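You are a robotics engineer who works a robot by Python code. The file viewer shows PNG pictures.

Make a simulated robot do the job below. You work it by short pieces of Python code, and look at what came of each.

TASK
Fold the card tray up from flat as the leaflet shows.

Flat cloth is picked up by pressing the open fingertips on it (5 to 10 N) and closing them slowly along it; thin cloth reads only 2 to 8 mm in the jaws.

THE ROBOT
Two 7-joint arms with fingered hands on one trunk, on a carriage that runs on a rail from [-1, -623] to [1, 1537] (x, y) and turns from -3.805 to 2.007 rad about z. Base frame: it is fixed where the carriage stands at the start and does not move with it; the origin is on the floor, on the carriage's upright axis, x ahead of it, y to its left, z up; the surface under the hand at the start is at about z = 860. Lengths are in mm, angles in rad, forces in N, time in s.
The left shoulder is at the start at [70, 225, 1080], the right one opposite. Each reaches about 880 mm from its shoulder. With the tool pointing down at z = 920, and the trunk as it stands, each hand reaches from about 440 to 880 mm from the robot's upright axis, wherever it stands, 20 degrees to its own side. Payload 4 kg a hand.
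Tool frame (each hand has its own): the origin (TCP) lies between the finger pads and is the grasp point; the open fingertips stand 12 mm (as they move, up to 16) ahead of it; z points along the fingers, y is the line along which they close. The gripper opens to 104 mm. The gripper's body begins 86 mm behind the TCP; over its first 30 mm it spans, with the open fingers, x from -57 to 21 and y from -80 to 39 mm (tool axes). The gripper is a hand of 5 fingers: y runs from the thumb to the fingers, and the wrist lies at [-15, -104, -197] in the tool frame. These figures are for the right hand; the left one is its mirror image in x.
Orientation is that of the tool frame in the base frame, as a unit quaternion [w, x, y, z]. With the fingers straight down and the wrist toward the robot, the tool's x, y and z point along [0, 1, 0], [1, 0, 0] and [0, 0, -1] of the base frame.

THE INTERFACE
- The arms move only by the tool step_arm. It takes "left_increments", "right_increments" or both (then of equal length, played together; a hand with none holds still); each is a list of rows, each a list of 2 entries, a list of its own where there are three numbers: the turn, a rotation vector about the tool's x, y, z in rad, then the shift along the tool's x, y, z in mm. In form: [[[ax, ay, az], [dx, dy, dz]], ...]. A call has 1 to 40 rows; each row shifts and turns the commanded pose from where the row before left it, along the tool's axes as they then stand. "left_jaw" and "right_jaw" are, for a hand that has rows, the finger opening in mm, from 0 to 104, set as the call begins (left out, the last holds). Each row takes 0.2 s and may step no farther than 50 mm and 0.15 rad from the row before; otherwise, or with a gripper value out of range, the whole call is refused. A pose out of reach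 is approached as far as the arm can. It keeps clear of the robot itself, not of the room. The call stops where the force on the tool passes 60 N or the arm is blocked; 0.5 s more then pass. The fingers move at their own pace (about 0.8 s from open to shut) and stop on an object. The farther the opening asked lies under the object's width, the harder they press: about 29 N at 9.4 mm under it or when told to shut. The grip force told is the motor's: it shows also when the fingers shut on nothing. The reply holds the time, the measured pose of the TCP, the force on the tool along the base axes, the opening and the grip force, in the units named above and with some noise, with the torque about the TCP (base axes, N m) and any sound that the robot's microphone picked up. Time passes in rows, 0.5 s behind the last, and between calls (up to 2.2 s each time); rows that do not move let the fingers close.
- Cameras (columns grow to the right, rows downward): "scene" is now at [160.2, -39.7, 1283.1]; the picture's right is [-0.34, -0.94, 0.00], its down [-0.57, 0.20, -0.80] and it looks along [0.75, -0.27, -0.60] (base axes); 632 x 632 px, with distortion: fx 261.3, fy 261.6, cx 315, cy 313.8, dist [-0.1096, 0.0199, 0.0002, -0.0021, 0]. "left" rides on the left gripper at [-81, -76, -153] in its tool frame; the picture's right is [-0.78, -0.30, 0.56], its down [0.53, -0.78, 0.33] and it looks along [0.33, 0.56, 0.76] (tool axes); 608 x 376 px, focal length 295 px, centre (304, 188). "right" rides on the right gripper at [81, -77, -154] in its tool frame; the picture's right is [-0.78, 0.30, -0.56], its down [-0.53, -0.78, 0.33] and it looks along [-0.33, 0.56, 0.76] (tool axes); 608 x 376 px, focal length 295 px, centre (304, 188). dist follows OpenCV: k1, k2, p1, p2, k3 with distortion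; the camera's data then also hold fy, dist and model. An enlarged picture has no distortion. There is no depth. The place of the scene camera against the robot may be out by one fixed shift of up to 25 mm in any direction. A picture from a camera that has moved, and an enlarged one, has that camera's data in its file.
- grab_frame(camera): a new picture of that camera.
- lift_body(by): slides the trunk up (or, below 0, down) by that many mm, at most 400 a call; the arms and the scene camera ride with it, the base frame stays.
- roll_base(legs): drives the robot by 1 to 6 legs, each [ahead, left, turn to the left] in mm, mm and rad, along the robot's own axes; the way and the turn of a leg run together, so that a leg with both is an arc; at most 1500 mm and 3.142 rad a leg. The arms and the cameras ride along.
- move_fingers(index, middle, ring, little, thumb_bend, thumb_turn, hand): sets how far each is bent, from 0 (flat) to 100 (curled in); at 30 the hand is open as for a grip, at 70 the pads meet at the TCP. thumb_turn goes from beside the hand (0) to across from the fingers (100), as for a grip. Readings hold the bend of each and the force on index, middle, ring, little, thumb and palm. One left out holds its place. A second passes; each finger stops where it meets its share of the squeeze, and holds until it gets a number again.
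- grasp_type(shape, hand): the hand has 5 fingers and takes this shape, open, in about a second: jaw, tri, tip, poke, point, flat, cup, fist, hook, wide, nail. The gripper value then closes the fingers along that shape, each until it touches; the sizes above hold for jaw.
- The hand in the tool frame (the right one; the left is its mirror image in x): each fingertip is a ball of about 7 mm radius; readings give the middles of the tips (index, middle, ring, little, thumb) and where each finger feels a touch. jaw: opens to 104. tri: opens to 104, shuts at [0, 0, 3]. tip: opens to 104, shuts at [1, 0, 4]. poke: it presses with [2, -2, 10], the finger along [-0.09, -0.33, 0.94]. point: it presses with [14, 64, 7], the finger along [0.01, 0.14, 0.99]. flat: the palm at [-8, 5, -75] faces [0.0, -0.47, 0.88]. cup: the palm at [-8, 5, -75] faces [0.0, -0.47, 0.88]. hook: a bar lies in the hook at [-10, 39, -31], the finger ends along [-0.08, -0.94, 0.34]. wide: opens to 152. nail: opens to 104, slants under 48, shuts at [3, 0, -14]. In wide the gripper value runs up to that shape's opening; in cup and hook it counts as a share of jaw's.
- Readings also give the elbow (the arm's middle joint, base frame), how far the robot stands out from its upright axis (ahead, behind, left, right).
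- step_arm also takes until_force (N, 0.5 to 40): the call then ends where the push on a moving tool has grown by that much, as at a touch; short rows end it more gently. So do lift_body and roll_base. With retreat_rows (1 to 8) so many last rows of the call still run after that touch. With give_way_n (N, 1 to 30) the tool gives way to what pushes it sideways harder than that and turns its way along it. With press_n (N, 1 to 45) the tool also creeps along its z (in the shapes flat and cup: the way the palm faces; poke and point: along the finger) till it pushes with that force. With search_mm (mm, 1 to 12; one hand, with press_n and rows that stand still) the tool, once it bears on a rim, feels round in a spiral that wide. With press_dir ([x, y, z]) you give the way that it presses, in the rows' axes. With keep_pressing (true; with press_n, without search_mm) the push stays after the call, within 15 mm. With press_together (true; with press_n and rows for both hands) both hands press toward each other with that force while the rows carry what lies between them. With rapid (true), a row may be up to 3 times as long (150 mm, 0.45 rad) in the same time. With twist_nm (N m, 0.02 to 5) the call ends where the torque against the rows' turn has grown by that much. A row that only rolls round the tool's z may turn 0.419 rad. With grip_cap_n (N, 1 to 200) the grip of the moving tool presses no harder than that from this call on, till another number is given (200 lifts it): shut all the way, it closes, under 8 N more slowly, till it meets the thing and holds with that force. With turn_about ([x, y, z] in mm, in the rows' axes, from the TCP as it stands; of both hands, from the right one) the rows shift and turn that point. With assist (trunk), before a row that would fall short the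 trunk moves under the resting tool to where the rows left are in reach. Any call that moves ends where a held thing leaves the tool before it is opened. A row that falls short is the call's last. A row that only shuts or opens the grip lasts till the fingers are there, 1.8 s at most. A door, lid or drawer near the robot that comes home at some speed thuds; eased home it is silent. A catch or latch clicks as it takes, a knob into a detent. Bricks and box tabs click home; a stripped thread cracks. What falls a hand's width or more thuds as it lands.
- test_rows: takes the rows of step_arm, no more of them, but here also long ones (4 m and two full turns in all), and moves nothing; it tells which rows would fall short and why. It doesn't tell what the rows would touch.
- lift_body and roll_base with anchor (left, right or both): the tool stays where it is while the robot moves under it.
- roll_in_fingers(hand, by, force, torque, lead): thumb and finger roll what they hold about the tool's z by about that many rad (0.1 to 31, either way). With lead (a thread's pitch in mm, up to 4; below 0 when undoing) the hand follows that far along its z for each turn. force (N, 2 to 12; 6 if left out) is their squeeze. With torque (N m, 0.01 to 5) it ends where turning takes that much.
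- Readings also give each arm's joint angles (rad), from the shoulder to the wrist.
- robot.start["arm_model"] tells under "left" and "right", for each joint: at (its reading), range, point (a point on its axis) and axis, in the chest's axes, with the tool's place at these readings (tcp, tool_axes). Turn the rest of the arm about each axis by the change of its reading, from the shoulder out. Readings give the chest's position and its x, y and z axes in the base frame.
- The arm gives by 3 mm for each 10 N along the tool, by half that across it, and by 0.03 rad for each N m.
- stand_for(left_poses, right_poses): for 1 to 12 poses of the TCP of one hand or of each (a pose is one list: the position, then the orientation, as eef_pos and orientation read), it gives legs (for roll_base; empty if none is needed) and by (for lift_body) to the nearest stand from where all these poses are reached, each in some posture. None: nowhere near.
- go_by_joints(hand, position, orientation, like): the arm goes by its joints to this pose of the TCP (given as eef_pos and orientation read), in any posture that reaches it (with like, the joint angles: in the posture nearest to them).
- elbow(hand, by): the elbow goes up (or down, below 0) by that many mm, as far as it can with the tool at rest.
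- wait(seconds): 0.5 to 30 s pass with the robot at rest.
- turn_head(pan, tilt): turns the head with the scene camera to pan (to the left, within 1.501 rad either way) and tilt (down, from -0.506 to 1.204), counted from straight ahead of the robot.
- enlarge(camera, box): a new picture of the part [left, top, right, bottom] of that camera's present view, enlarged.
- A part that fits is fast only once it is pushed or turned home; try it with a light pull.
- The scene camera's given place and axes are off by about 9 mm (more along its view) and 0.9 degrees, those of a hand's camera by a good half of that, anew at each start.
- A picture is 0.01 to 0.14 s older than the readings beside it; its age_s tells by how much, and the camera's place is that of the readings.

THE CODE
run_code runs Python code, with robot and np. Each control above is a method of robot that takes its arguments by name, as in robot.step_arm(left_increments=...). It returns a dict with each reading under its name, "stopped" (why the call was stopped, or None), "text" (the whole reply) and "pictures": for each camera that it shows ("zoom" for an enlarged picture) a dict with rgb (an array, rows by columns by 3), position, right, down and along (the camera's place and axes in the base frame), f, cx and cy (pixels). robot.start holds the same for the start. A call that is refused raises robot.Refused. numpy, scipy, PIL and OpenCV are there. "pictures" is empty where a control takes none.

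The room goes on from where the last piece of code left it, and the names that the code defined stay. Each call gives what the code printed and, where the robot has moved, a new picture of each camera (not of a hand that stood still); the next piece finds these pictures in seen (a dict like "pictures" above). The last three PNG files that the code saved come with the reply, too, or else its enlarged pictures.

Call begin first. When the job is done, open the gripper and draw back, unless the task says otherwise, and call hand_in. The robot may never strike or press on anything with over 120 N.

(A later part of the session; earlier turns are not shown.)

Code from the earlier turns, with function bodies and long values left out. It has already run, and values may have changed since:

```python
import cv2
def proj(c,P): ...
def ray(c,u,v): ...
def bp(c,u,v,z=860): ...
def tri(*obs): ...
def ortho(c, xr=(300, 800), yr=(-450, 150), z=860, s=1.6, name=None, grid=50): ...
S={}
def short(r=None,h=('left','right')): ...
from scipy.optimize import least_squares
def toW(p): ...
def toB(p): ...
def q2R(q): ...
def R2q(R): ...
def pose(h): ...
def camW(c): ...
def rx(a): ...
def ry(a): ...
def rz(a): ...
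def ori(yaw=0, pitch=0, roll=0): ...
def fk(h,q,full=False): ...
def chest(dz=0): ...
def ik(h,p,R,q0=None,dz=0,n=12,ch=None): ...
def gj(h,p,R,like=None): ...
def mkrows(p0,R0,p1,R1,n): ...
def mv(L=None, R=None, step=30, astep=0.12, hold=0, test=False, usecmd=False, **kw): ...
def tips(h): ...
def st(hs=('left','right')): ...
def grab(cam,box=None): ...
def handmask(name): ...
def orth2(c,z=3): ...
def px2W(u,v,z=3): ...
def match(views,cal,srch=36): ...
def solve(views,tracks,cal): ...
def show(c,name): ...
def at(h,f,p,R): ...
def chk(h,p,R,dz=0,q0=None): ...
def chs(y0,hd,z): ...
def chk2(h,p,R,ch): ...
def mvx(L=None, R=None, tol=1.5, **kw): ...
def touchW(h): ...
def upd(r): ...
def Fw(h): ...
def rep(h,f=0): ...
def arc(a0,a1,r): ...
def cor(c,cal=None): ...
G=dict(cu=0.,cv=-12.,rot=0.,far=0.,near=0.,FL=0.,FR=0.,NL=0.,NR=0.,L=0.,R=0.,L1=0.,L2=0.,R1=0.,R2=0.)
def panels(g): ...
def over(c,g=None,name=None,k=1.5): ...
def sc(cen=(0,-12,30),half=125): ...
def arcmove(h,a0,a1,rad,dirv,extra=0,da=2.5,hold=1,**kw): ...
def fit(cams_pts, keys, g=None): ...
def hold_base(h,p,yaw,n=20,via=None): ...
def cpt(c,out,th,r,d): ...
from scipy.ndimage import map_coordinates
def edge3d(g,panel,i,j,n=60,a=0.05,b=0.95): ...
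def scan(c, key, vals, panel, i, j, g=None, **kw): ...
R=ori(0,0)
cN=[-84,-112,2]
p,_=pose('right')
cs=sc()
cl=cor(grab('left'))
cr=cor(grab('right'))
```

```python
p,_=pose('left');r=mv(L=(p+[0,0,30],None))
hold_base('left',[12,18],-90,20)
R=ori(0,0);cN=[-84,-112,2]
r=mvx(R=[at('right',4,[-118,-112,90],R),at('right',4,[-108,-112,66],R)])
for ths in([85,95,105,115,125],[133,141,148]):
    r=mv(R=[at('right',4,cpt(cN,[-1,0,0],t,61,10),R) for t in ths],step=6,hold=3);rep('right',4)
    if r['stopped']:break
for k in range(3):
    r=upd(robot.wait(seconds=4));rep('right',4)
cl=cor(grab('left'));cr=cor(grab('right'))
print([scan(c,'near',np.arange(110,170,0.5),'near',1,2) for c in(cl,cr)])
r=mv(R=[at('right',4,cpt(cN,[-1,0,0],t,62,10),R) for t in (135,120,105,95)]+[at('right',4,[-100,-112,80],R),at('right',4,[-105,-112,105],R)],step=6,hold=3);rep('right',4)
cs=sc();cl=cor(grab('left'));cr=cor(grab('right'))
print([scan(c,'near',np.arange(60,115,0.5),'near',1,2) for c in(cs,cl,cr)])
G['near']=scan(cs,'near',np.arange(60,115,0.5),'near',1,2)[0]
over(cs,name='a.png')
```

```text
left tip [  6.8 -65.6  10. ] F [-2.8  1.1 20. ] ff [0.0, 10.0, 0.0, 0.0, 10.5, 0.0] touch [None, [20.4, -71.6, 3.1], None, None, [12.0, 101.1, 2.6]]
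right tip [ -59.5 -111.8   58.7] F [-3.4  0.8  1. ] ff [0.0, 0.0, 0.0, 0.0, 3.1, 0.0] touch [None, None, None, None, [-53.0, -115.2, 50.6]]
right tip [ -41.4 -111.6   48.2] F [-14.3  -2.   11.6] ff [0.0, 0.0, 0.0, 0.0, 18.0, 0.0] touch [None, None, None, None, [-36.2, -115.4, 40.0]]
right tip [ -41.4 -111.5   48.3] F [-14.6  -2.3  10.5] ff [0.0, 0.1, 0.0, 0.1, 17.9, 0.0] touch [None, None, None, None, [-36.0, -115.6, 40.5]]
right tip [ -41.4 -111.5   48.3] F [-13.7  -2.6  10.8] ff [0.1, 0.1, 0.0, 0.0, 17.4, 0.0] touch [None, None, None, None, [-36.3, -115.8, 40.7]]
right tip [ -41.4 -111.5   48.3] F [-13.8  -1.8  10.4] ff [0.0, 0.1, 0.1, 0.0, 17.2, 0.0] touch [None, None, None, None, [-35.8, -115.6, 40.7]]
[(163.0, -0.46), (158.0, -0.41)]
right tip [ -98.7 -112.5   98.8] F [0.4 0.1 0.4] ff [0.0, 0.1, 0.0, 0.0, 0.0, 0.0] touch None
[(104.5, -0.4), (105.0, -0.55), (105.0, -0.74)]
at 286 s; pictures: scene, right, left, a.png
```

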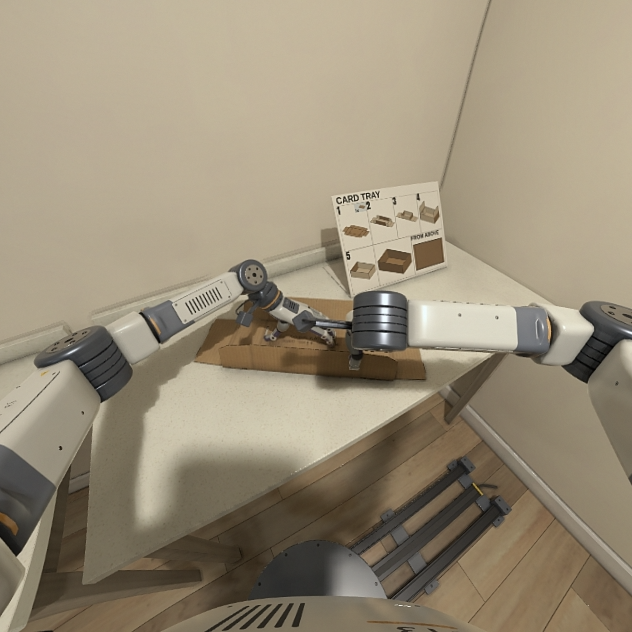

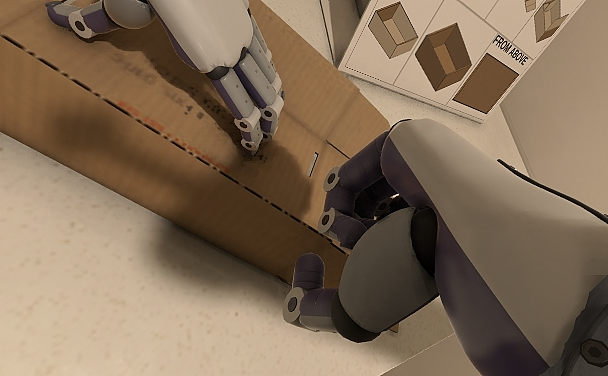

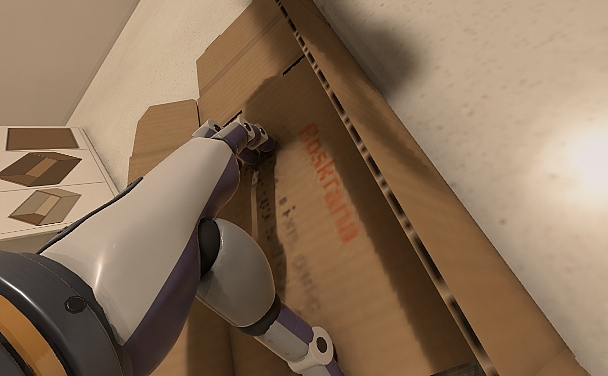

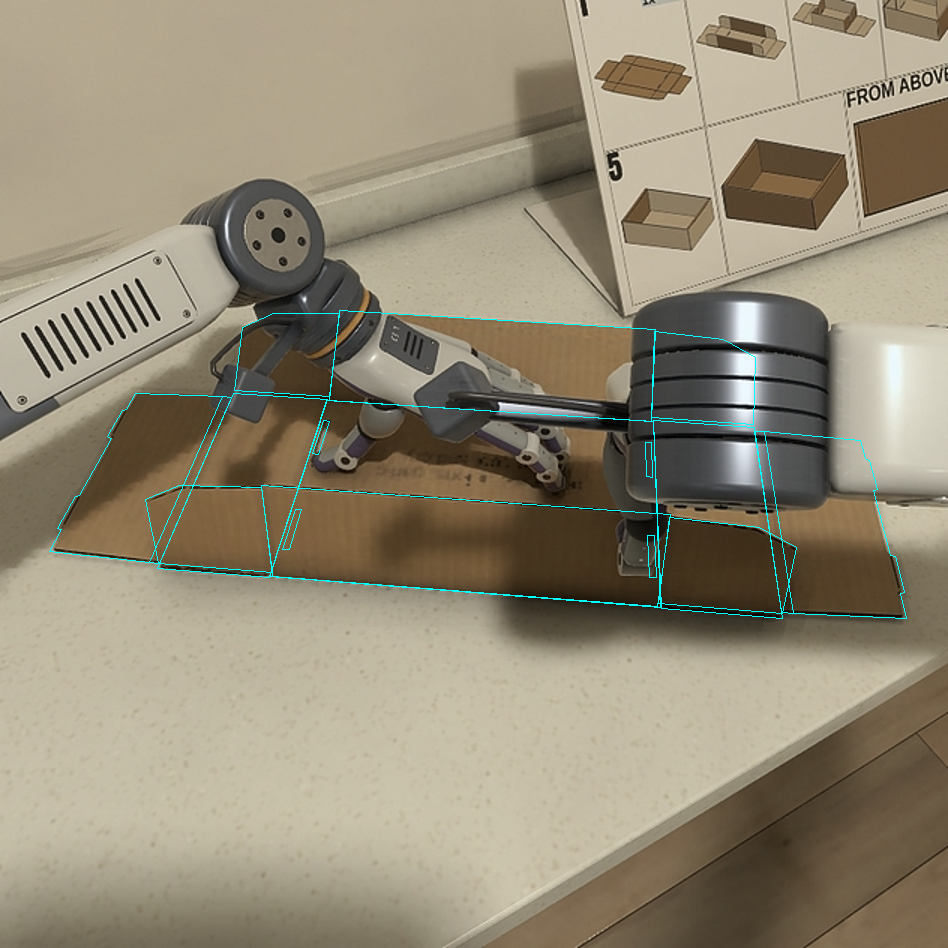

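```python
r=mvx(R=([-40,-200,160],ori(20)))
r=upd(robot.wait(seconds=20))
cs=sc();cl=cor(grab('left'))
print([scan(c,'near',np.arange(60,115,0.5),'near',1,2) for c in(cs,cl)])
p,_=pose('left');r=mv(L=(p+[0,0,25],None))
r=mvx(L=[([-33,18,20],ori(-90,0.9)),([-33,18,2],None)]);r=mv(L=(None,None),hold=8,press_n=15,keep_pressing=True);rep('left')
r=upd(robot.grasp_type(shape='nail',hand='right'));r=mv(R=(None,None),hold=4,right_jaw=40)
r=upd(robot.move_fingers(hand='right',thumb_turn=0,thumb_bend=30));print(S['right_fingertips'],S['right_bend'])
cs=sc();cl=cor(grab('left'))
print([scan(c,'near',np.arange(60,115,0.5),'near',1,2) for c in(cs,cl)])
over(cs,name='a.png')
```

```text
[(105.0, -0.4), (105.0, -0.59)]
left tip [-39.  -64.7   8.8] F [-2.3  1.1 15.7] ff [0.0, 7.3, 0.1, 0.0, 8.5, 0.0] touch [None, [-24.5, -71.0, 1.6], None, None, [-33.4, 102.5, 2.5]]
[[1.0, 27.2, -13.4], [-9.9, -4.0, -47.3], [-25.0, -7.6, -54.9], [-37.6, -8.2, -61.4], [16.7, -53.1, 1.9]] [64.0, 93.0, 95.0, 96.0, 34.0, 94.0]
[(105.0, -0.36), (105.0, -0.6)]
at 317 s; pictures: scene, right, left, a.png
```

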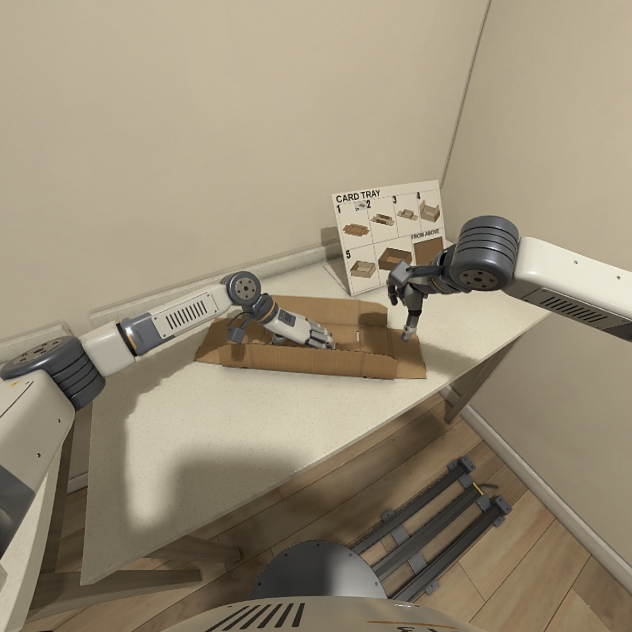

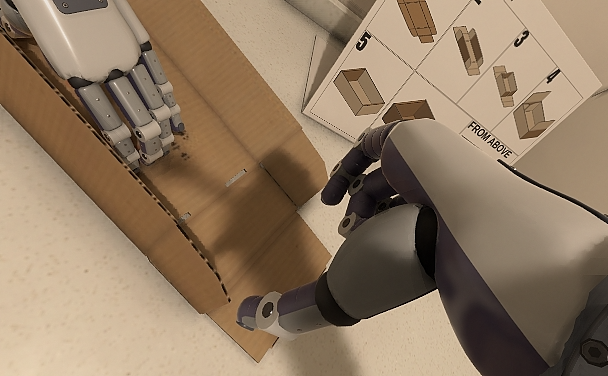

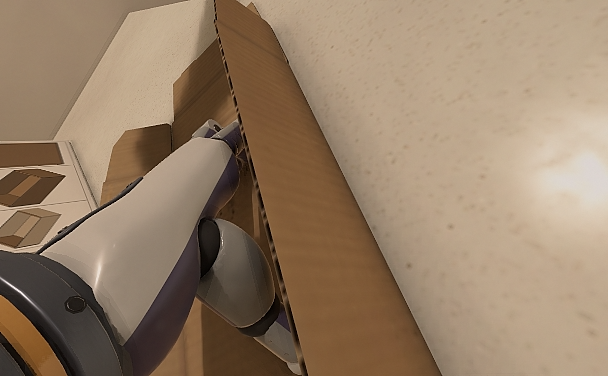

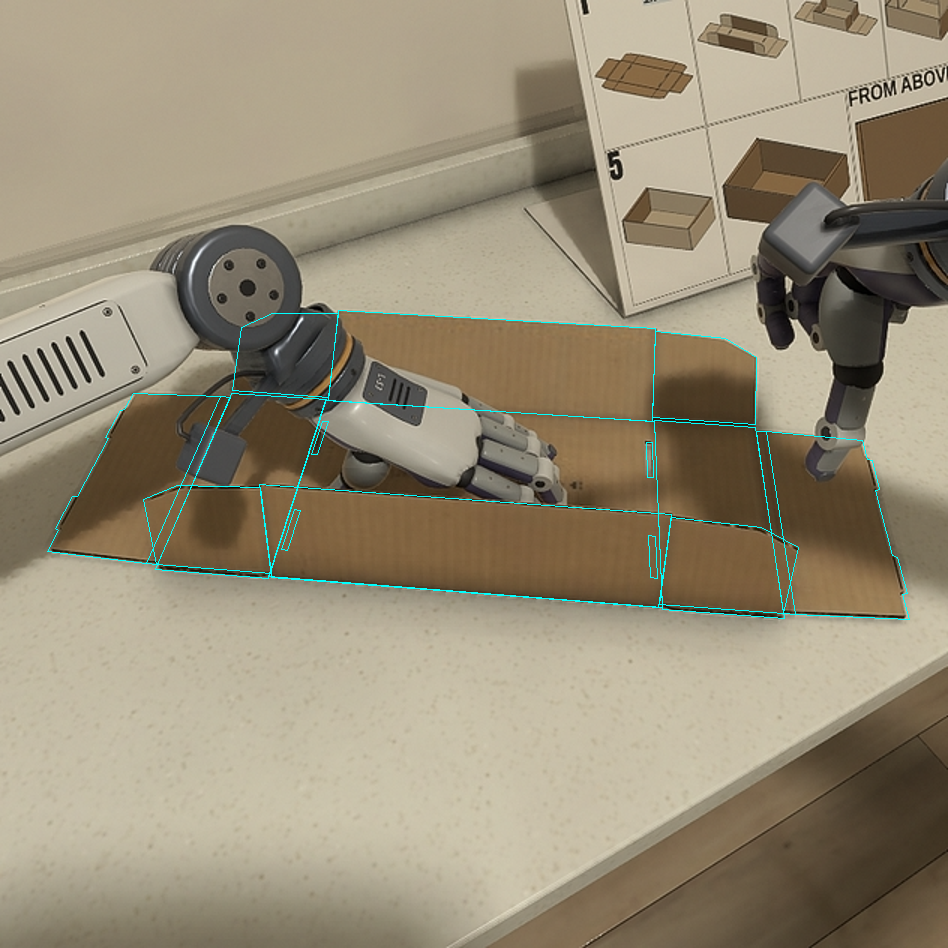

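```python
r=upd(robot.grasp_type(shape='nail',hand='right'));r=mv(R=(None,None),hold=6,right_jaw=42);r=mv(R=(None,None),hold=3);print(S['right_fingertips'],S['right_bend'])
R=ori(0,0);cF=[80,-108,2]
w=[at('right',0,[120,-130,140],R),at('right',0,[160,-108,100],R),at('right',0,[160,-108,32],R)]
r=mvx(R=w);rep('right')
for ths in([25,35,45,55,65],[75,85,95,105],[112,119,126]):
    r=mv(R=[at('right',0,cpt(cF,[1,0,0],t,63,8),R) for t in ths],step=5,hold=3);rep('right')
    if r['stopped']:break
for k in range(3):
    r=upd(robot.wait(seconds=2.5));rep('right')
cs=sc();cl=cor(grab('left'));cr=cor(grab('right'))
print([scan(c,'far',np.arange(100,150,0.5),'far',1,2) for c in(cs,cl,cr)])
r=mv(R=[at('right',0,cpt(cF,[1,0,0],t,63,8),R) for t in (115,100,90,80)]+[at('right',0,[105,-108,85],R),at('right',0,[105,-108,115],R)],step=6,hold=3);rep('right')
cs=sc();cl=cor(grab('left'));cr=cor(grab('right'))
print([scan(c,'far',np.arange(60,115,0.5),'far',1,2) for c in(cs,cl,cr)])
G['far']=scan(cs,'far',np.arange(60,115,0.5),'far',1,2)[0]
over(cs,name='a.png')
```

```text
[[1.2, 28.4, -12.8], [-9.9, -4.0, -47.3], [-25.0, -7.6, -54.9], [-36.5, -7.6, -61.8], [0.7, -28.9, -15.1]] [63.0, 93.0, 95.0, 96.0, 42.0, 100.0]
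right tip [ 160.2 -110.2   31.6] F [-0.2 -0.1  0.4] ff [0.0, 0.0, 0.0, 0.1, 0.1, 0.0] touch None
right tip [ 117.5 -109.2   58.3] F [6.  0.3 2.8] ff [14.7, 12.8, 0.0, 0.0, 0.0, 0.0] touch [[115.0, -109.1, 59.5], [114.7, -121.8, 67.3], None, None, None]
right tip [  68.9 -107.5   63.3] F [ 2.2 -0.1  3.7] ff [2.9, 0.0, 0.1, 0.1, 0.0, 0.0] touch [[64.3, -110.6, 57.8], None, None, None, None]
right tip [  50.4 -107.8   57.8] F [ 5.3 -1.1  0.7] ff [4.7, 0.0, 0.0, 0.0, 0.0, 0.0] touch [[46.8, -109.6, 50.1], None, None, None, None]
right tip [  47.3 -107.9   59.3] F [ 2.9 -0.1  1.7] ff [3.5, 0.0, 0.0, 0.0, 0.0, 0.1] touch [[43.0, -109.9, 51.9], None, None, None, None]
right tip [  47.  -107.8   59.1] F [ 2.  -1.4  1.1] ff [2.7, 0.0, 0.0, 0.1, 0.0, 0.0] touch [[43.0, -109.9, 52.4], None, None, None, None]
right tip [  46.9 -107.8   59.4] F [ 2.  -0.1  1.8] ff [2.6, 0.0, 0.0, 0.0, 0.0, 0.1] touch [[43.0, -109.8, 53.1], None, None, None, None]
[(127.5, -0.22), (129.0, -0.29), (126.5, -0.4)]
right tip [ 106.7 -108.3  113.6] F [ 0.4  0.5 -0.6] ff [0.1, 0.0, 0.1, 0.0, 0.0, 0.0] touch None
[(89.5, -0.23), (94.0, -0.15), (88.0, -0.65)]
at 348 s; pictures: scene, right, a.png
```

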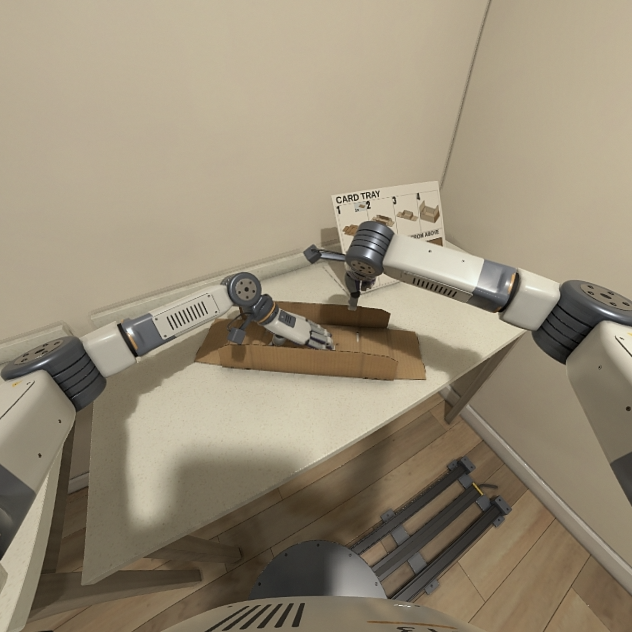

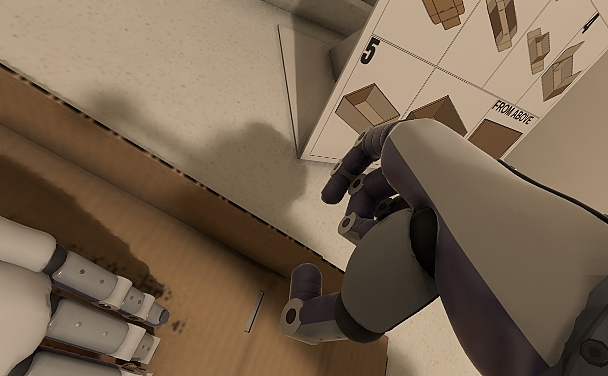

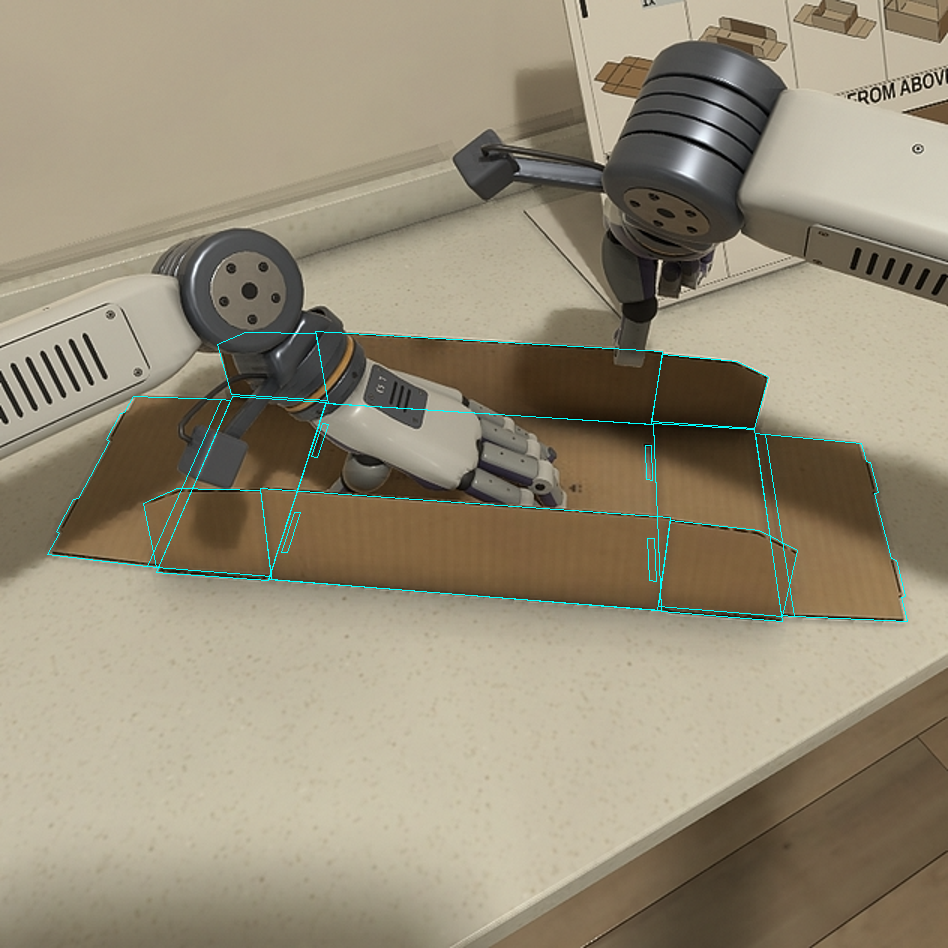

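```python
r=upd(robot.move_fingers(hand='right',index=52));r=upd(robot.wait(seconds=1));print(S['right_fingertips'],S['right_bend'])
R=ori(0,0);cN=[-84,-108,2]
r=mvx(R=[at('right',0,[-40,-108,115],R),at('right',0,[-40,-108,62],R)]);rep('right')
def near_back(th,t):
    r=mv(R=[at('right',0,cpt(cN,[-1,0,0],a,63,-8),R) for a in np.linspace(108,th,6)],step=6,hold=3);rep('right')
    r=upd(robot.wait(seconds=t));rep('right')
    cs=sc();cl=cor(grab('left'));print('held',[scan(c,'near',np.arange(40,115,0.5),'near',1,2) for c in(cs,cl)])
    r=mv(R=[at('right',0,cpt(cN,[-1,0,0],a,63,-8),R) for a in np.linspace(th,115,5)],step=6,hold=4);rep('right')
    cs=sc();cl=cor(grab('left'));o=[scan(c,'near',np.arange(60,115,0.5),'near',1,2) for c in(cs,cl)];print('rest',o);return o[1][0]
a=near_back(72,3)
```

```text
[[6.0, 30.6, 4.0], [-9.9, -4.0, -47.3], [-25.0, -7.6, -54.9], [-36.5, -7.6, -61.8], [0.7, -28.9, -15.1]] [52.0, 93.0, 95.0, 96.0, 42.0, 100.0]
right tip [ -40.6 -108.1   61.3] F [-0.9  0.1  1.2] ff [0.0, 0.0, 0.1, 0.0, 0.1, 0.0] touch None
right tip [ -94.7 -110.    65.2] F [0.7 0.2 0. ] ff [0.7, 0.1, 0.1, 0.0, 0.1, 0.1] touch [[-99.8, -110.9, 63.6], None, None, None, None]
right tip [ -93.7 -101.8   65.1] F [ 1.2 -0.4  1.6] ff [1.2, 0.0, 0.1, 0.0, 0.1, 0.0] touch [[-98.8, -102.1, 62.9], None, None, None, None]
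held [(68.0, -0.4), (69.0, -0.5)]
right tip [ -51.5 -114.6   56.4] F [ 0.5 -0.2  0. ] ff [0.1, 0.0, 0.0, 0.0, 0.0, 0.1] touch None
rest [(83.5, -0.49), (84.0, -0.63)]
at 363 s; pictures: scene, right, 311_zoom.png, 315_zoom.png
```

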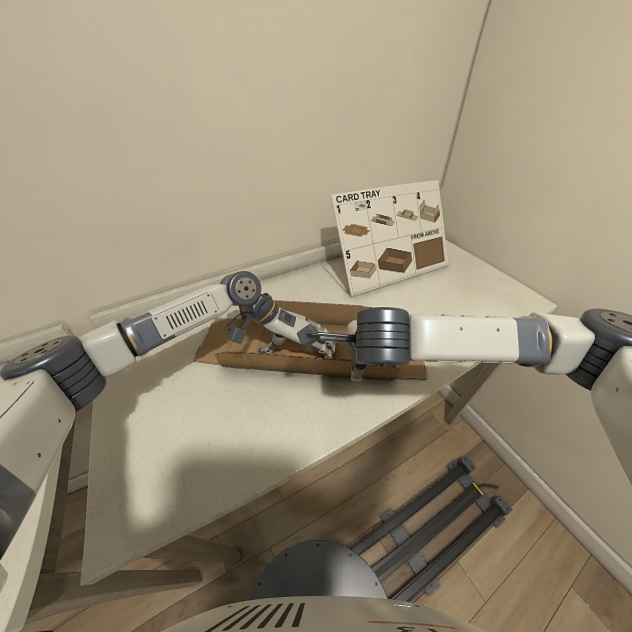

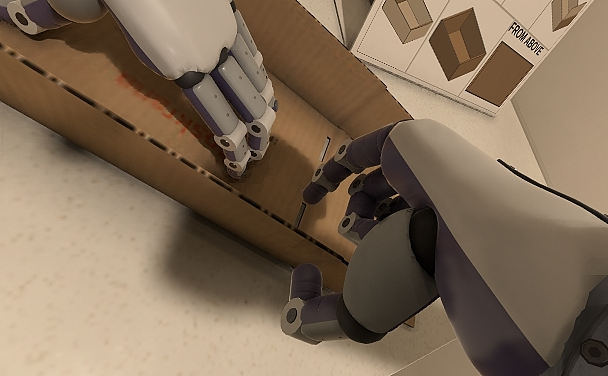

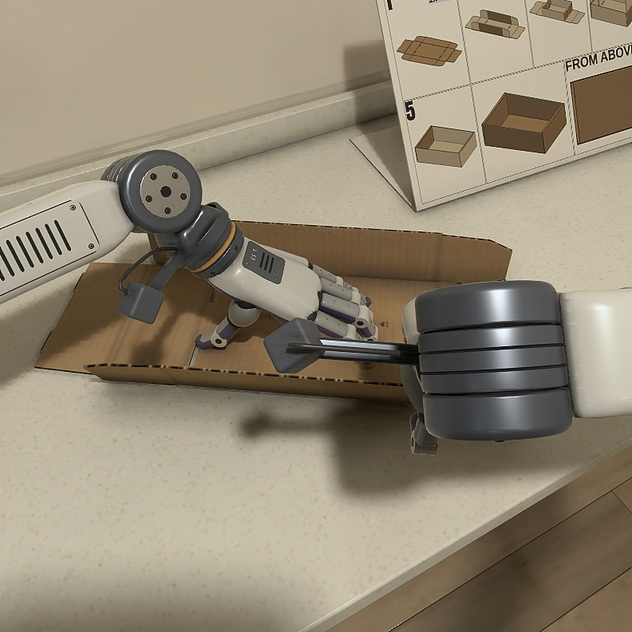

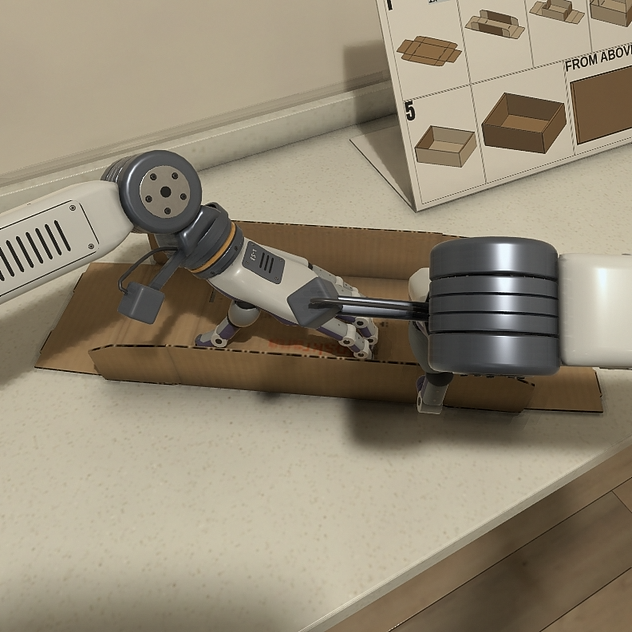

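```python
st('right');print(S['right_fingertips'],S['right_bend'])
r=mvx(R=at('right',4,[-106,-112,66],R));st('right')
cN=[-84,-112,2]
def near_fwd(th,t):
    r=mv(R=[at('right',4,cpt(cN,[-1,0,0],a,63,10),R) for a in np.linspace(85,th,6)],step=6,hold=3);rep('right',4)
    r=upd(robot.wait(seconds=t));rep('right',4)
    r=mv(R=[at('right',4,cpt(cN,[-1,0,0],a,64,10),R) for a in np.linspace(th,80,6)],step=6,hold=4);rep('right',4)
    cs=sc();cl=cor(grab('left'));o=[scan(c,'near',np.arange(60,115,0.5),'near',1,2) for c in(cs,cl)];print('rest',o);return o[1][0]
a=near_fwd(120,4)
```

```text
right p [-82.1, -121.3, 59.9] y [1.0, 0.01, 0.0] z [0.0, 0.0, -1.0] F [0.5, -0.2, 0.0] ff [0.1, 0.0, 0.0, 0.0, 0.0, 0.1] open 47.6 q [1.32, 0.6, -1.55, 2.13, 0.68, -1.6, 1.6]
[[6.5, 30.7, 3.5], [-9.9, -4.0, -47.3], [-25.0, -7.6, -54.9], [-36.5, -7.6, -61.8], [0.7, -28.9, -15.1]] [52.0, 93.0, 95.0, 96.0, 42.0, 100.0]
right p [-76.8, -114.1, 49.8] y [1.0, -0.0, 0.01] z [0.01, 0.0, -1.0] F [-0.0, 0.6, 0.3] ff [0.1, 0.1, 0.1, 0.0, 0.0, 0.1] open 47.6 q [1.3, 0.57, -1.56, 2.09, 0.66, -1.59, 1.61]
right tip [ -64.1 -110.8   62.2] F [-6.7 -0.2  3.4] ff [0.0, 0.0, 0.0, 0.0, 6.9, 0.0] touch [None, None, None, None, [-58.8, -114.0, 54.1]]
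right tip [ -63.9 -110.9   62.2] F [-5.9 -0.9  2.7] ff [0.0, 0.0, 0.0, 0.0, 6.5, 0.1] touch [None, None, None, None, [-58.6, -114.8, 54.4]]
right tip [-104.  -111.7   63.2] F [0.7 0.2 0.9] ff [0.0, 0.2, 0.0, 0.0, 0.0, 0.0] touch None
rest [(91.5, -0.39), (91.0, -0.51)]
at 376 s; pictures: scene, right, 324_zoom.png
```

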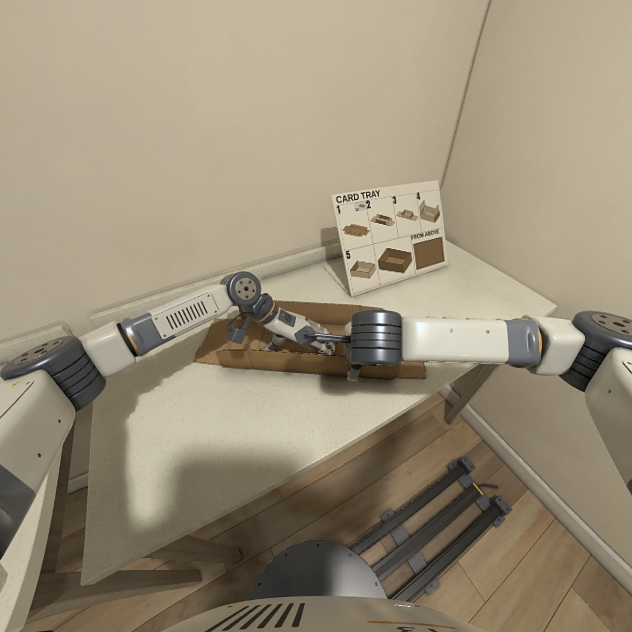

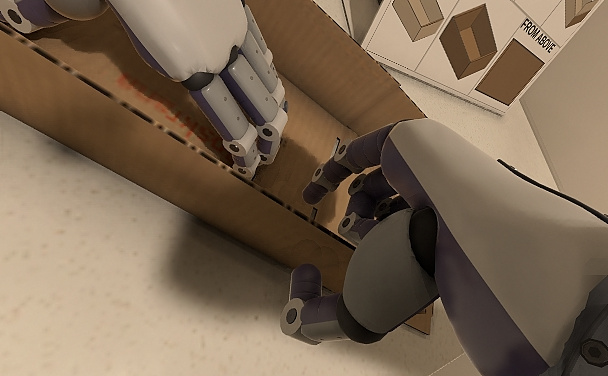

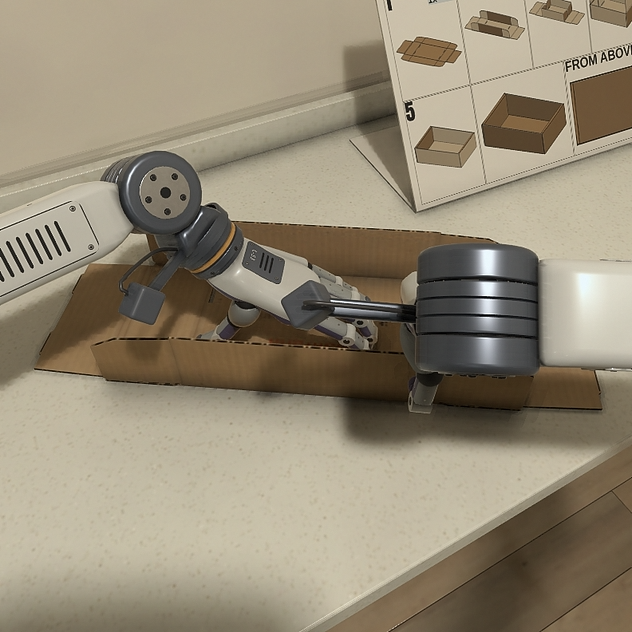

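```python
p,_=pose('right');r=mv(R=(p+[0,0,60],None))
r=mvx(R=[([-60,-200,150],ori(40)),([-20,-250,130],ori(80))]);st('right')
r=upd(robot.grasp_type(shape='point',hand='right'));r=upd(robot.wait(seconds=1.5));print(S['right_fingertips'],S['right_bend'])
p,_=pose('left');r=mv(L=(p+[0,0,30],None))
r=mv(L=([-15,28,35],ori(-90,0.9)),left_jaw=120,hold=4);print(S['left_fingertips']);print(tips('left'))
G.update(near=90.5,far=89.5)
over(sc(),name='a.png');over(cor(grab('right')),name='b.png',k=2)
```

```text
right p [-19.9, -250.2, 131.3] y [0.17, 0.99, 0.0] z [0.01, -0.0, -1.0] F [-0.0, -0.1, -0.1] ff [0.0, 0.0, 0.1, 0.1, 0.1, 0.0] open 47.7 q [1.38, 1.0, -1.33, 1.69, 1.87, -1.14, -0.7]
[[15.0, 62.8, 0.5], [-9.8, -7.3, -57.0], [-24.2, -9.6, -61.9], [-37.1, -9.8, -67.4], [17.9, 31.0, -27.2]] [29.0, 100.0, 100.0, 100.0, 98.0, 87.0]
[[-5.0, 65.0, -1.1], [10.8, 65.8, 0.6], [27.4, 67.0, -3.8], [43.0, 64.9, -24.8], [0.1, -62.7, -2.0]]
[[-19.58 -37.06  37.34]
 [ -3.78 -37.89  35.6 ]
 [ 12.83 -39.02  39.96]
 [ 28.51 -36.59  60.86]
 [-14.49  90.64  36.21]]
at 385 s; pictures: scene, right, left, a.png, b.png
```

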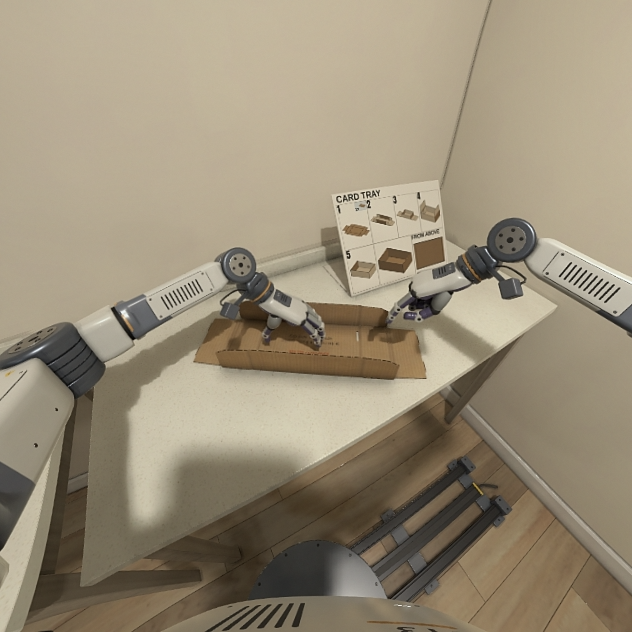

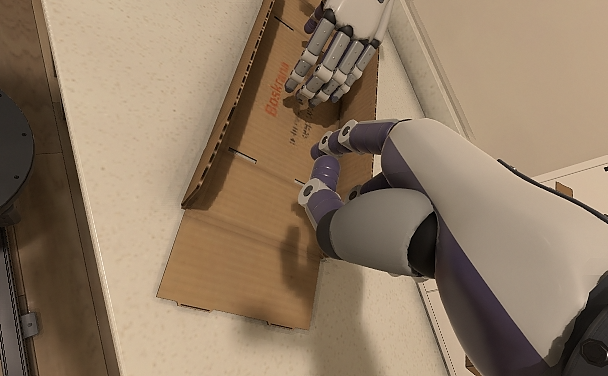

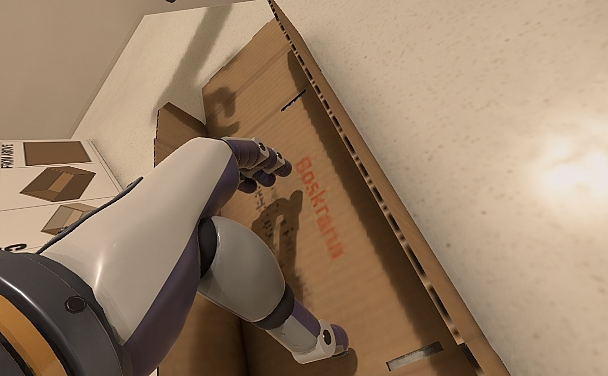

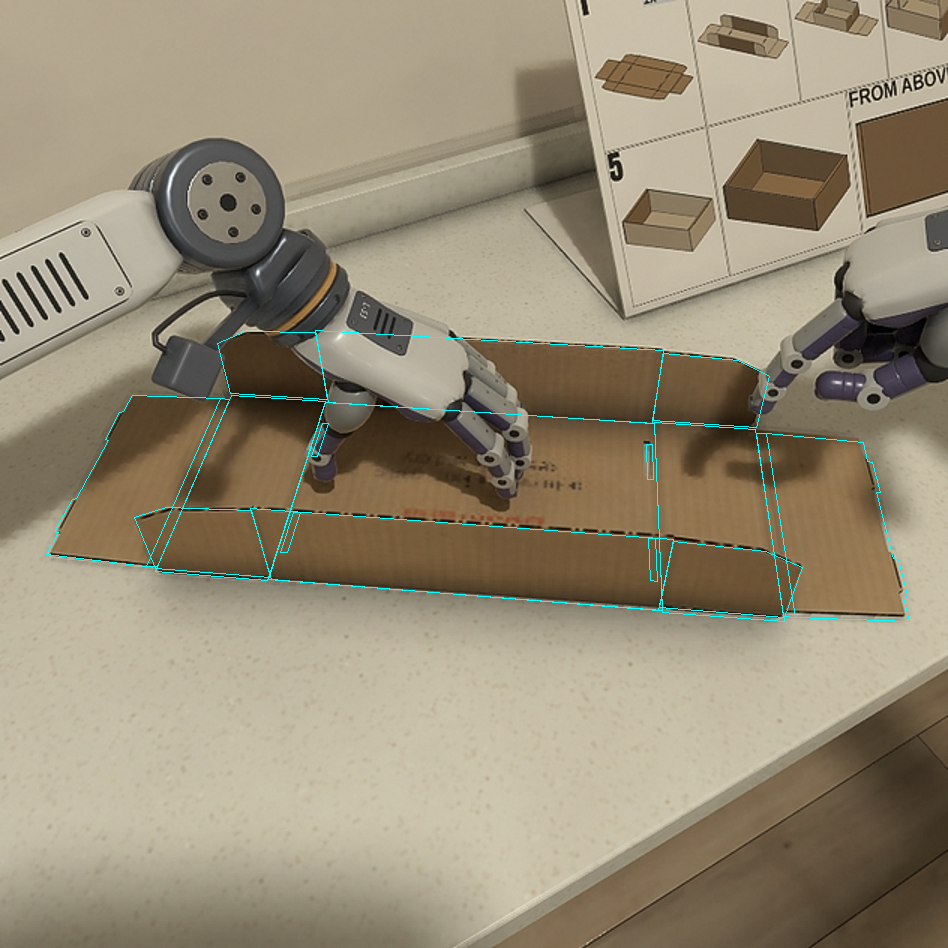

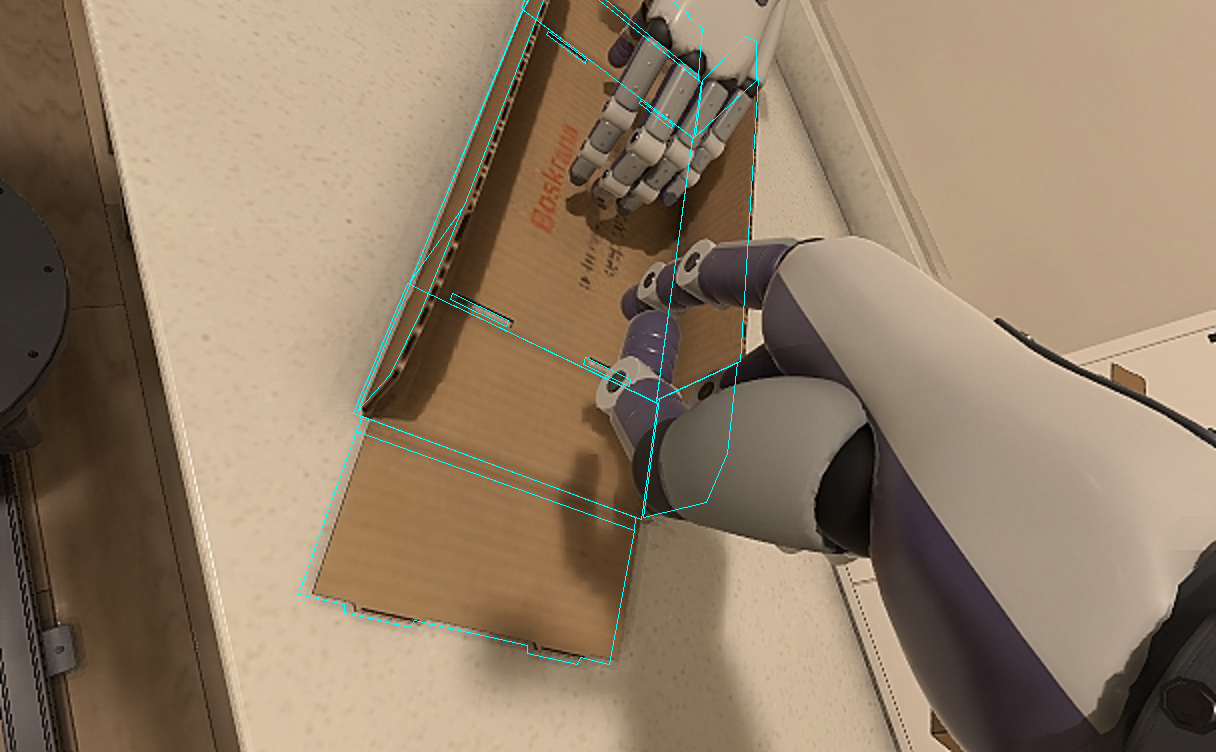

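```python
r=mvx(L=([-15,28,18],ori(-90,1.0)));r=mv(L=(None,None),hold=8,press_n=14,keep_pressing=True);rep('left')
from matplotlib.path import Path as _P
```

```text
left tip [-19.3 -39.9  10.2] F [-1.4  4.4 14.5] ff [0.0, 8.5, 0.0, 0.1, 6.3, 0.0] touch [None, [-6.0, -43.3, 1.2], None, None, [-15.5, 100.3, 0.7]]
Traceback (most recent call last):
  File "code44", line 3, in <module>
    from matplotlib.path import Path as _P
ModuleNotFoundError: No module named 'matplotlib'
at 388 s; pictures: scene, left
```

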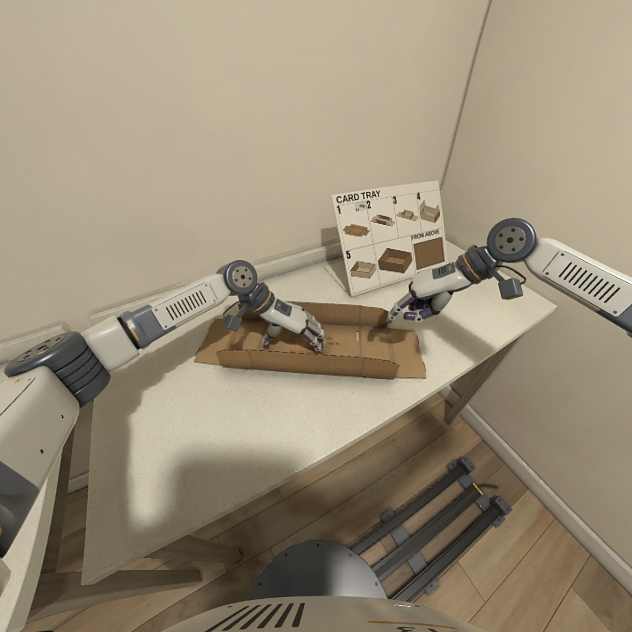

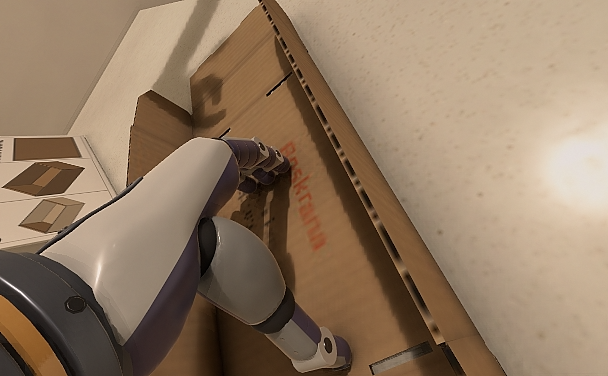

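```python
CUT={'far':[(1,2)],'near':[(1,2)]}
for k in('FL','FR','NL','NR'):CUT[k]=[(1,2),(2,3),(3,4)]
for k in'LR':CUT[k]=[(0,1),(2,3)];CUT[k+'2']=[(0,1),(5,6),(10,11),(1,2),(9,10)]
def mid_panels(g):
    # mid-thickness outlines
    P=panels(g);out={}
    for n,p in P.items():
        if n.startswith('slot'):continue
        nr=np.zeros(3)
        for i in range(len(p)): nr+=np.cross(p[i],p[(i+1)%len(p)])
        nr/=np.linalg.norm(nr);out[n]=(p,nr*SGN[n] if n in SGN else nr)
    return out
SGN={}
_g={k:0. for k in G}
for n,(p,nr) in mid_panels(_g).items(): SGN[n]=np.sign(nr[2])
def samples(g,only=None):
    M=mid_panels(g);pts=[];tan=[];own=[]
    for n,es in CUT.items():
        if only and n not in only:continue
        p,nr=M[n]
        for i,j in es:
            L=np.linalg.norm(p[j]-p[i]);m=max(2,int(round(L,3)/6))
            pts.append(p[i]+np.outer(np.linspace(.12,.88,m),p[j]-p[i])-nr*1.2);tan+=[(p[j]-p[i])/L]*m;own+=[n]*m
    return np.vstack(pts),np.array(tan),np.array(own),M
def visible(c,pts,own,M):
    o=np.array(c['position']);vis=np.ones(len(pts),bool)
    for n,(p,nr) in M.items():
        d=pts-o;t=((p[0]-o)@nr)/(d@nr+1e-9);X=o+d*t[:,None]
        a=(p[1]-p[0])/np.linalg.norm(p[1]-p[0]);b=np.cross(nr,a)
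        poly=np.c_[(p-p[0])@a,(p-p[0])@b].astype(np.float32);q=np.c_[(X-p[0])@a,(X-p[0])@b]
        for k in np.where((t>0)&((1-t)*np.linalg.norm(d,axis=1)>5)&(own!=n)&vis)[0]:
            if cv2.pointPolygonTest(poly,(float(q[k,0]),float(q[k,1])),True)>-1.5: vis[k]=False
    return vis
def prep(c):
    im=cv2.GaussianBlur(c['rgb'].astype(np.float32),(0,0),0.7)+3;lg=np.log(im)
    br=lg[...,0]-lg[...,2];L=lg.mean(2)
    med=cv2.medianBlur(np.uint8(np.clip(L*40,0,255)),9)/40.
    dark=np.clip(med-L,0,1);gb=cv2.GaussianBlur(br,(0,0),1)
    grad=np.hypot(cv2.Sobel(gb,cv2.CV_32F,1,0),cv2.Sobel(gb,cv2.CV_32F,0,1))/8
    card=(gb>0.52)&(lg[...,0]-lg[...,1]>0.17)
    near=cv2.dilate(card.astype(np.uint8),np.ones((7,7)))>0
    return (cv2.GaussianBlur(dark.astype(np.float32),(0,0),0.8)*2+grad*5)*near
def afit(cams,keys,g=None,rad=(6,3,2),only=None,quiet=False):
    g=dict(g or G);E=[prep(c) for c in cams]
    for rd in rad:
        pts,tan,own,M=samples(g,only);obs=[]
        for c,e in zip(cams,E):
            uv=proj(c,pts);t=proj(c,pts+tan)-uv;t/=np.linalg.norm(t,axis=1)[:,None]+1e-9;nr=np.c_[-t[:,1],t[:,0]]
            s=c['f']/np.linalg.norm(pts-c['position'],axis=1)
            ok=visible(c,pts,own,M)&(uv[:,0]>5)&(uv[:,1]>5)&(uv[:,0]<e.shape[1]-6)&(uv[:,1]<e.shape[0]-6)
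            o=np.linspace(-rd,rd,31);X=uv[:,None,:]+nr[:,None,:]*(o[None,:]*s[:,None])[...,None]
            v=sum(map_coordinates(e,[X[...,1]+t[:,1:]*a,X[...,0]+t[:,:1]*a],order=1) for a in(-2,0,2))/3
            k=v.argmax(1);ok&=(v.max(1)>0.15)&(k>0)&(k<30)
            obs.append((c,ok,X[np.arange(len(k)),k],nr,s))
        x0=np.array([g[k] for k in keys],float)
        def res(x):
            g.update(zip(keys,map(float,x)));p=samples(g,only)[0]
            return np.r_[np.concatenate([(((proj(c,p)-X)*nr).sum(1)/s)[ok] for c,ok,X,nr,s in obs]),(x-x0)*0.03]
        sol=least_squares(res,x0,loss='cauchy',f_scale=0.8,diff_step=None,max_nfev=25);e=res(sol.x)
    if not quiet:print({k:round(g[k],1) for k in keys},'n',len(e),'med',round(float(np.median(np.abs(e))),2))
    return g
cs=sc();cl=cor(grab('left'));cr=cor(grab('right'))
for cams in([cs],[cr],[cl],[cs,cl,cr]): g=afit(cams,['cu','cv','rot','near','far'])
G=g
over(cs,name='a.png')
```

```text
{'cu': 1.2, 'cv': -12.5, 'rot': 0.4, 'near': 89.8, 'far': 92.0} n 229 med 0.27
{'cu': 2.7, 'cv': -9.9, 'rot': 0.4, 'near': 83.4, 'far': 91.0} n 141 med 0.22
{'cu': 0.9, 'cv': -12.6, 'rot': 0.4, 'near': 90.6, 'far': 93.2} n 116 med 0.29
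{'cu': 1.4, 'cv': -12.2, 'rot': 0.4, 'near': 90.0, 'far': 92.0} n 414 med 0.47
at 388 s; pictures: a.png
```

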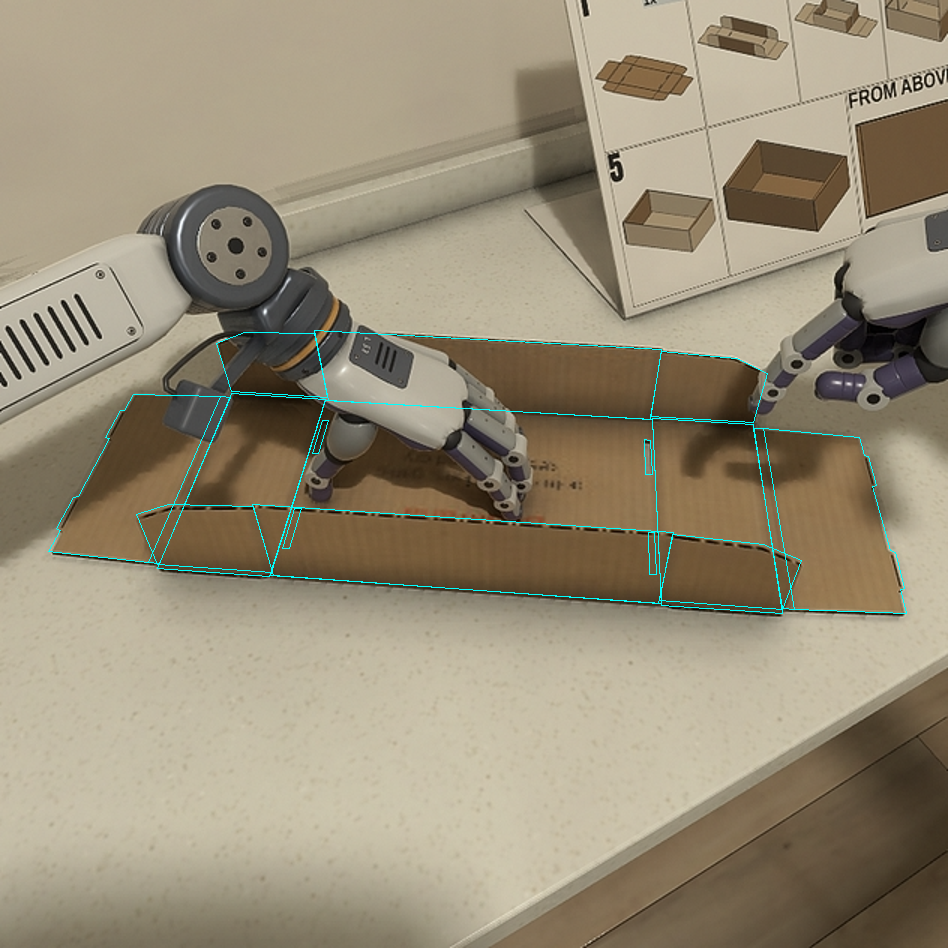

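```python
def bx(p): return rz(G['rot'])@np.array(p,float)+[G['cu'],G['cv'],0]
def earpt(ear,a,r=60,d=10,z=36):
    s=1 if ear[0]=='F' else -1; t=1 if ear[1]=='L' else -1; a=np.radians(a)
    H=np.array([s*82,t*125,z]);e=np.array([-s*np.sin(a),t*np.cos(a),0]);n=np.array([s*np.cos(a),t*np.sin(a),0])
    return bx(H+r*e+d*n)
def earR(h): return ori((85 if h=='right' else -85),-15)
def fold_ear(h,ear,amax,t,a0=-8,rel=80,r0=60):
    K=h[0].upper();R=earR(h)
    p=earpt(ear,a0,r=r0)
    r=mvx(**{K:[at(h,0,p+[0,0,75],R),at(h,0,p,R)]});rep(h)
    for seg in np.array_split(np.linspace(a0,amax,int((amax-a0)/8)+2)[1:],3):
        r=mv(**{K:[at(h,0,earpt(ear,a,r=r0),R) for a in seg]},step=9,hold=2);print(round(seg[-1]),end=' ');rep(h)
        if r['stopped'] or max(S[h+'_finger forces'])>8: return False
    r=upd(robot.wait(seconds=t));rep(h)
    r=mv(**{K:[at(h,0,earpt(ear,a,r=r0),R) for a in np.linspace(amax,rel,7)[1:]]+[at(h,0,earpt(ear,rel,r=r0,z=110),R)]},step=12,hold=2);rep(h)
    return True
R=earR('right')
t=mv(R=[at('right',0,earpt(e,a,z=z),R) for e,a,z in(('NR',-8,110),('NR',-8,36),('NR',60,36),('NR',130,36),('FR',130,36),('FR',-8,36))],test=True)
ok=fold_ear('right','NR',132,6)
G['NR']=95
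cs=sc();cl=cor(grab('left'));cr=cor(grab('right'))
G=afit([cs,cl],['cu','cv','rot','near','far','NR'],rad=(10,5,2.5))
over(cs,name='a.png');over(cl,name='b.png',k=2)
```

```text
every row is in reach
right fingertips at the last pose, as now bent (base frame): [[508.0, -413.0, 896.0], [493.0, -469.0, 969.0], [504.0, -480.0, 974.0], [514.0, -487.0, 979.0], [489.0, -429.0, 930.0]]
right tip [ -98.5 -197.1   36.8] F [-0.4  0.8  0.8] ff [0.1, 0.0, 0.1, 0.0, 0.1, 0.1] touch None
39 right tip [ -54.3 -194.9   35. ] F [-6.3 -4.8  1.6] ff [7.3, 0.0, 0.0, 0.1, 0.1, 0.0] touch [[-49.7, -190.1, 33.2], None, None, None, None]
85 right tip [ -13.8 -147.5   37.7] F [ 0.4 -0.4  0.1] ff [0.7, 0.1, 0.0, 0.0, 0.0, 0.0] touch [[-14.9, -139.2, 54.2], None, None, None, None]
132 right tip [ -28.9 -105.8   35.1] F [ 0.4 -0.9 -0.6] ff [1.2, 0.0, 0.0, 0.0, 0.0, 0.1] touch [[-34.4, -98.0, 52.1], None, None, None, None]
right tip [ -29.5 -105.4   34.3] F [-0.2 -0.3 -0.4] ff [0.7, 0.0, 0.0, 0.0, 0.1, 0.0] touch [[-32.1, -98.3, 36.8], None, None, None, None]
right tip [ -20.8 -158.2  111.8] F [0.2 0.5 0.9] ff [0.0, 0.0, 0.0, 0.0, 0.0, 0.0] touch None
{'cu': 5.1, 'cv': -10.9, 'rot': 2.3, 'near': 87.1, 'far': 92.2, 'NR': 106.5} n 335 med 0.46
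at 406 s; pictures: scene, right, a.png, b.png
```

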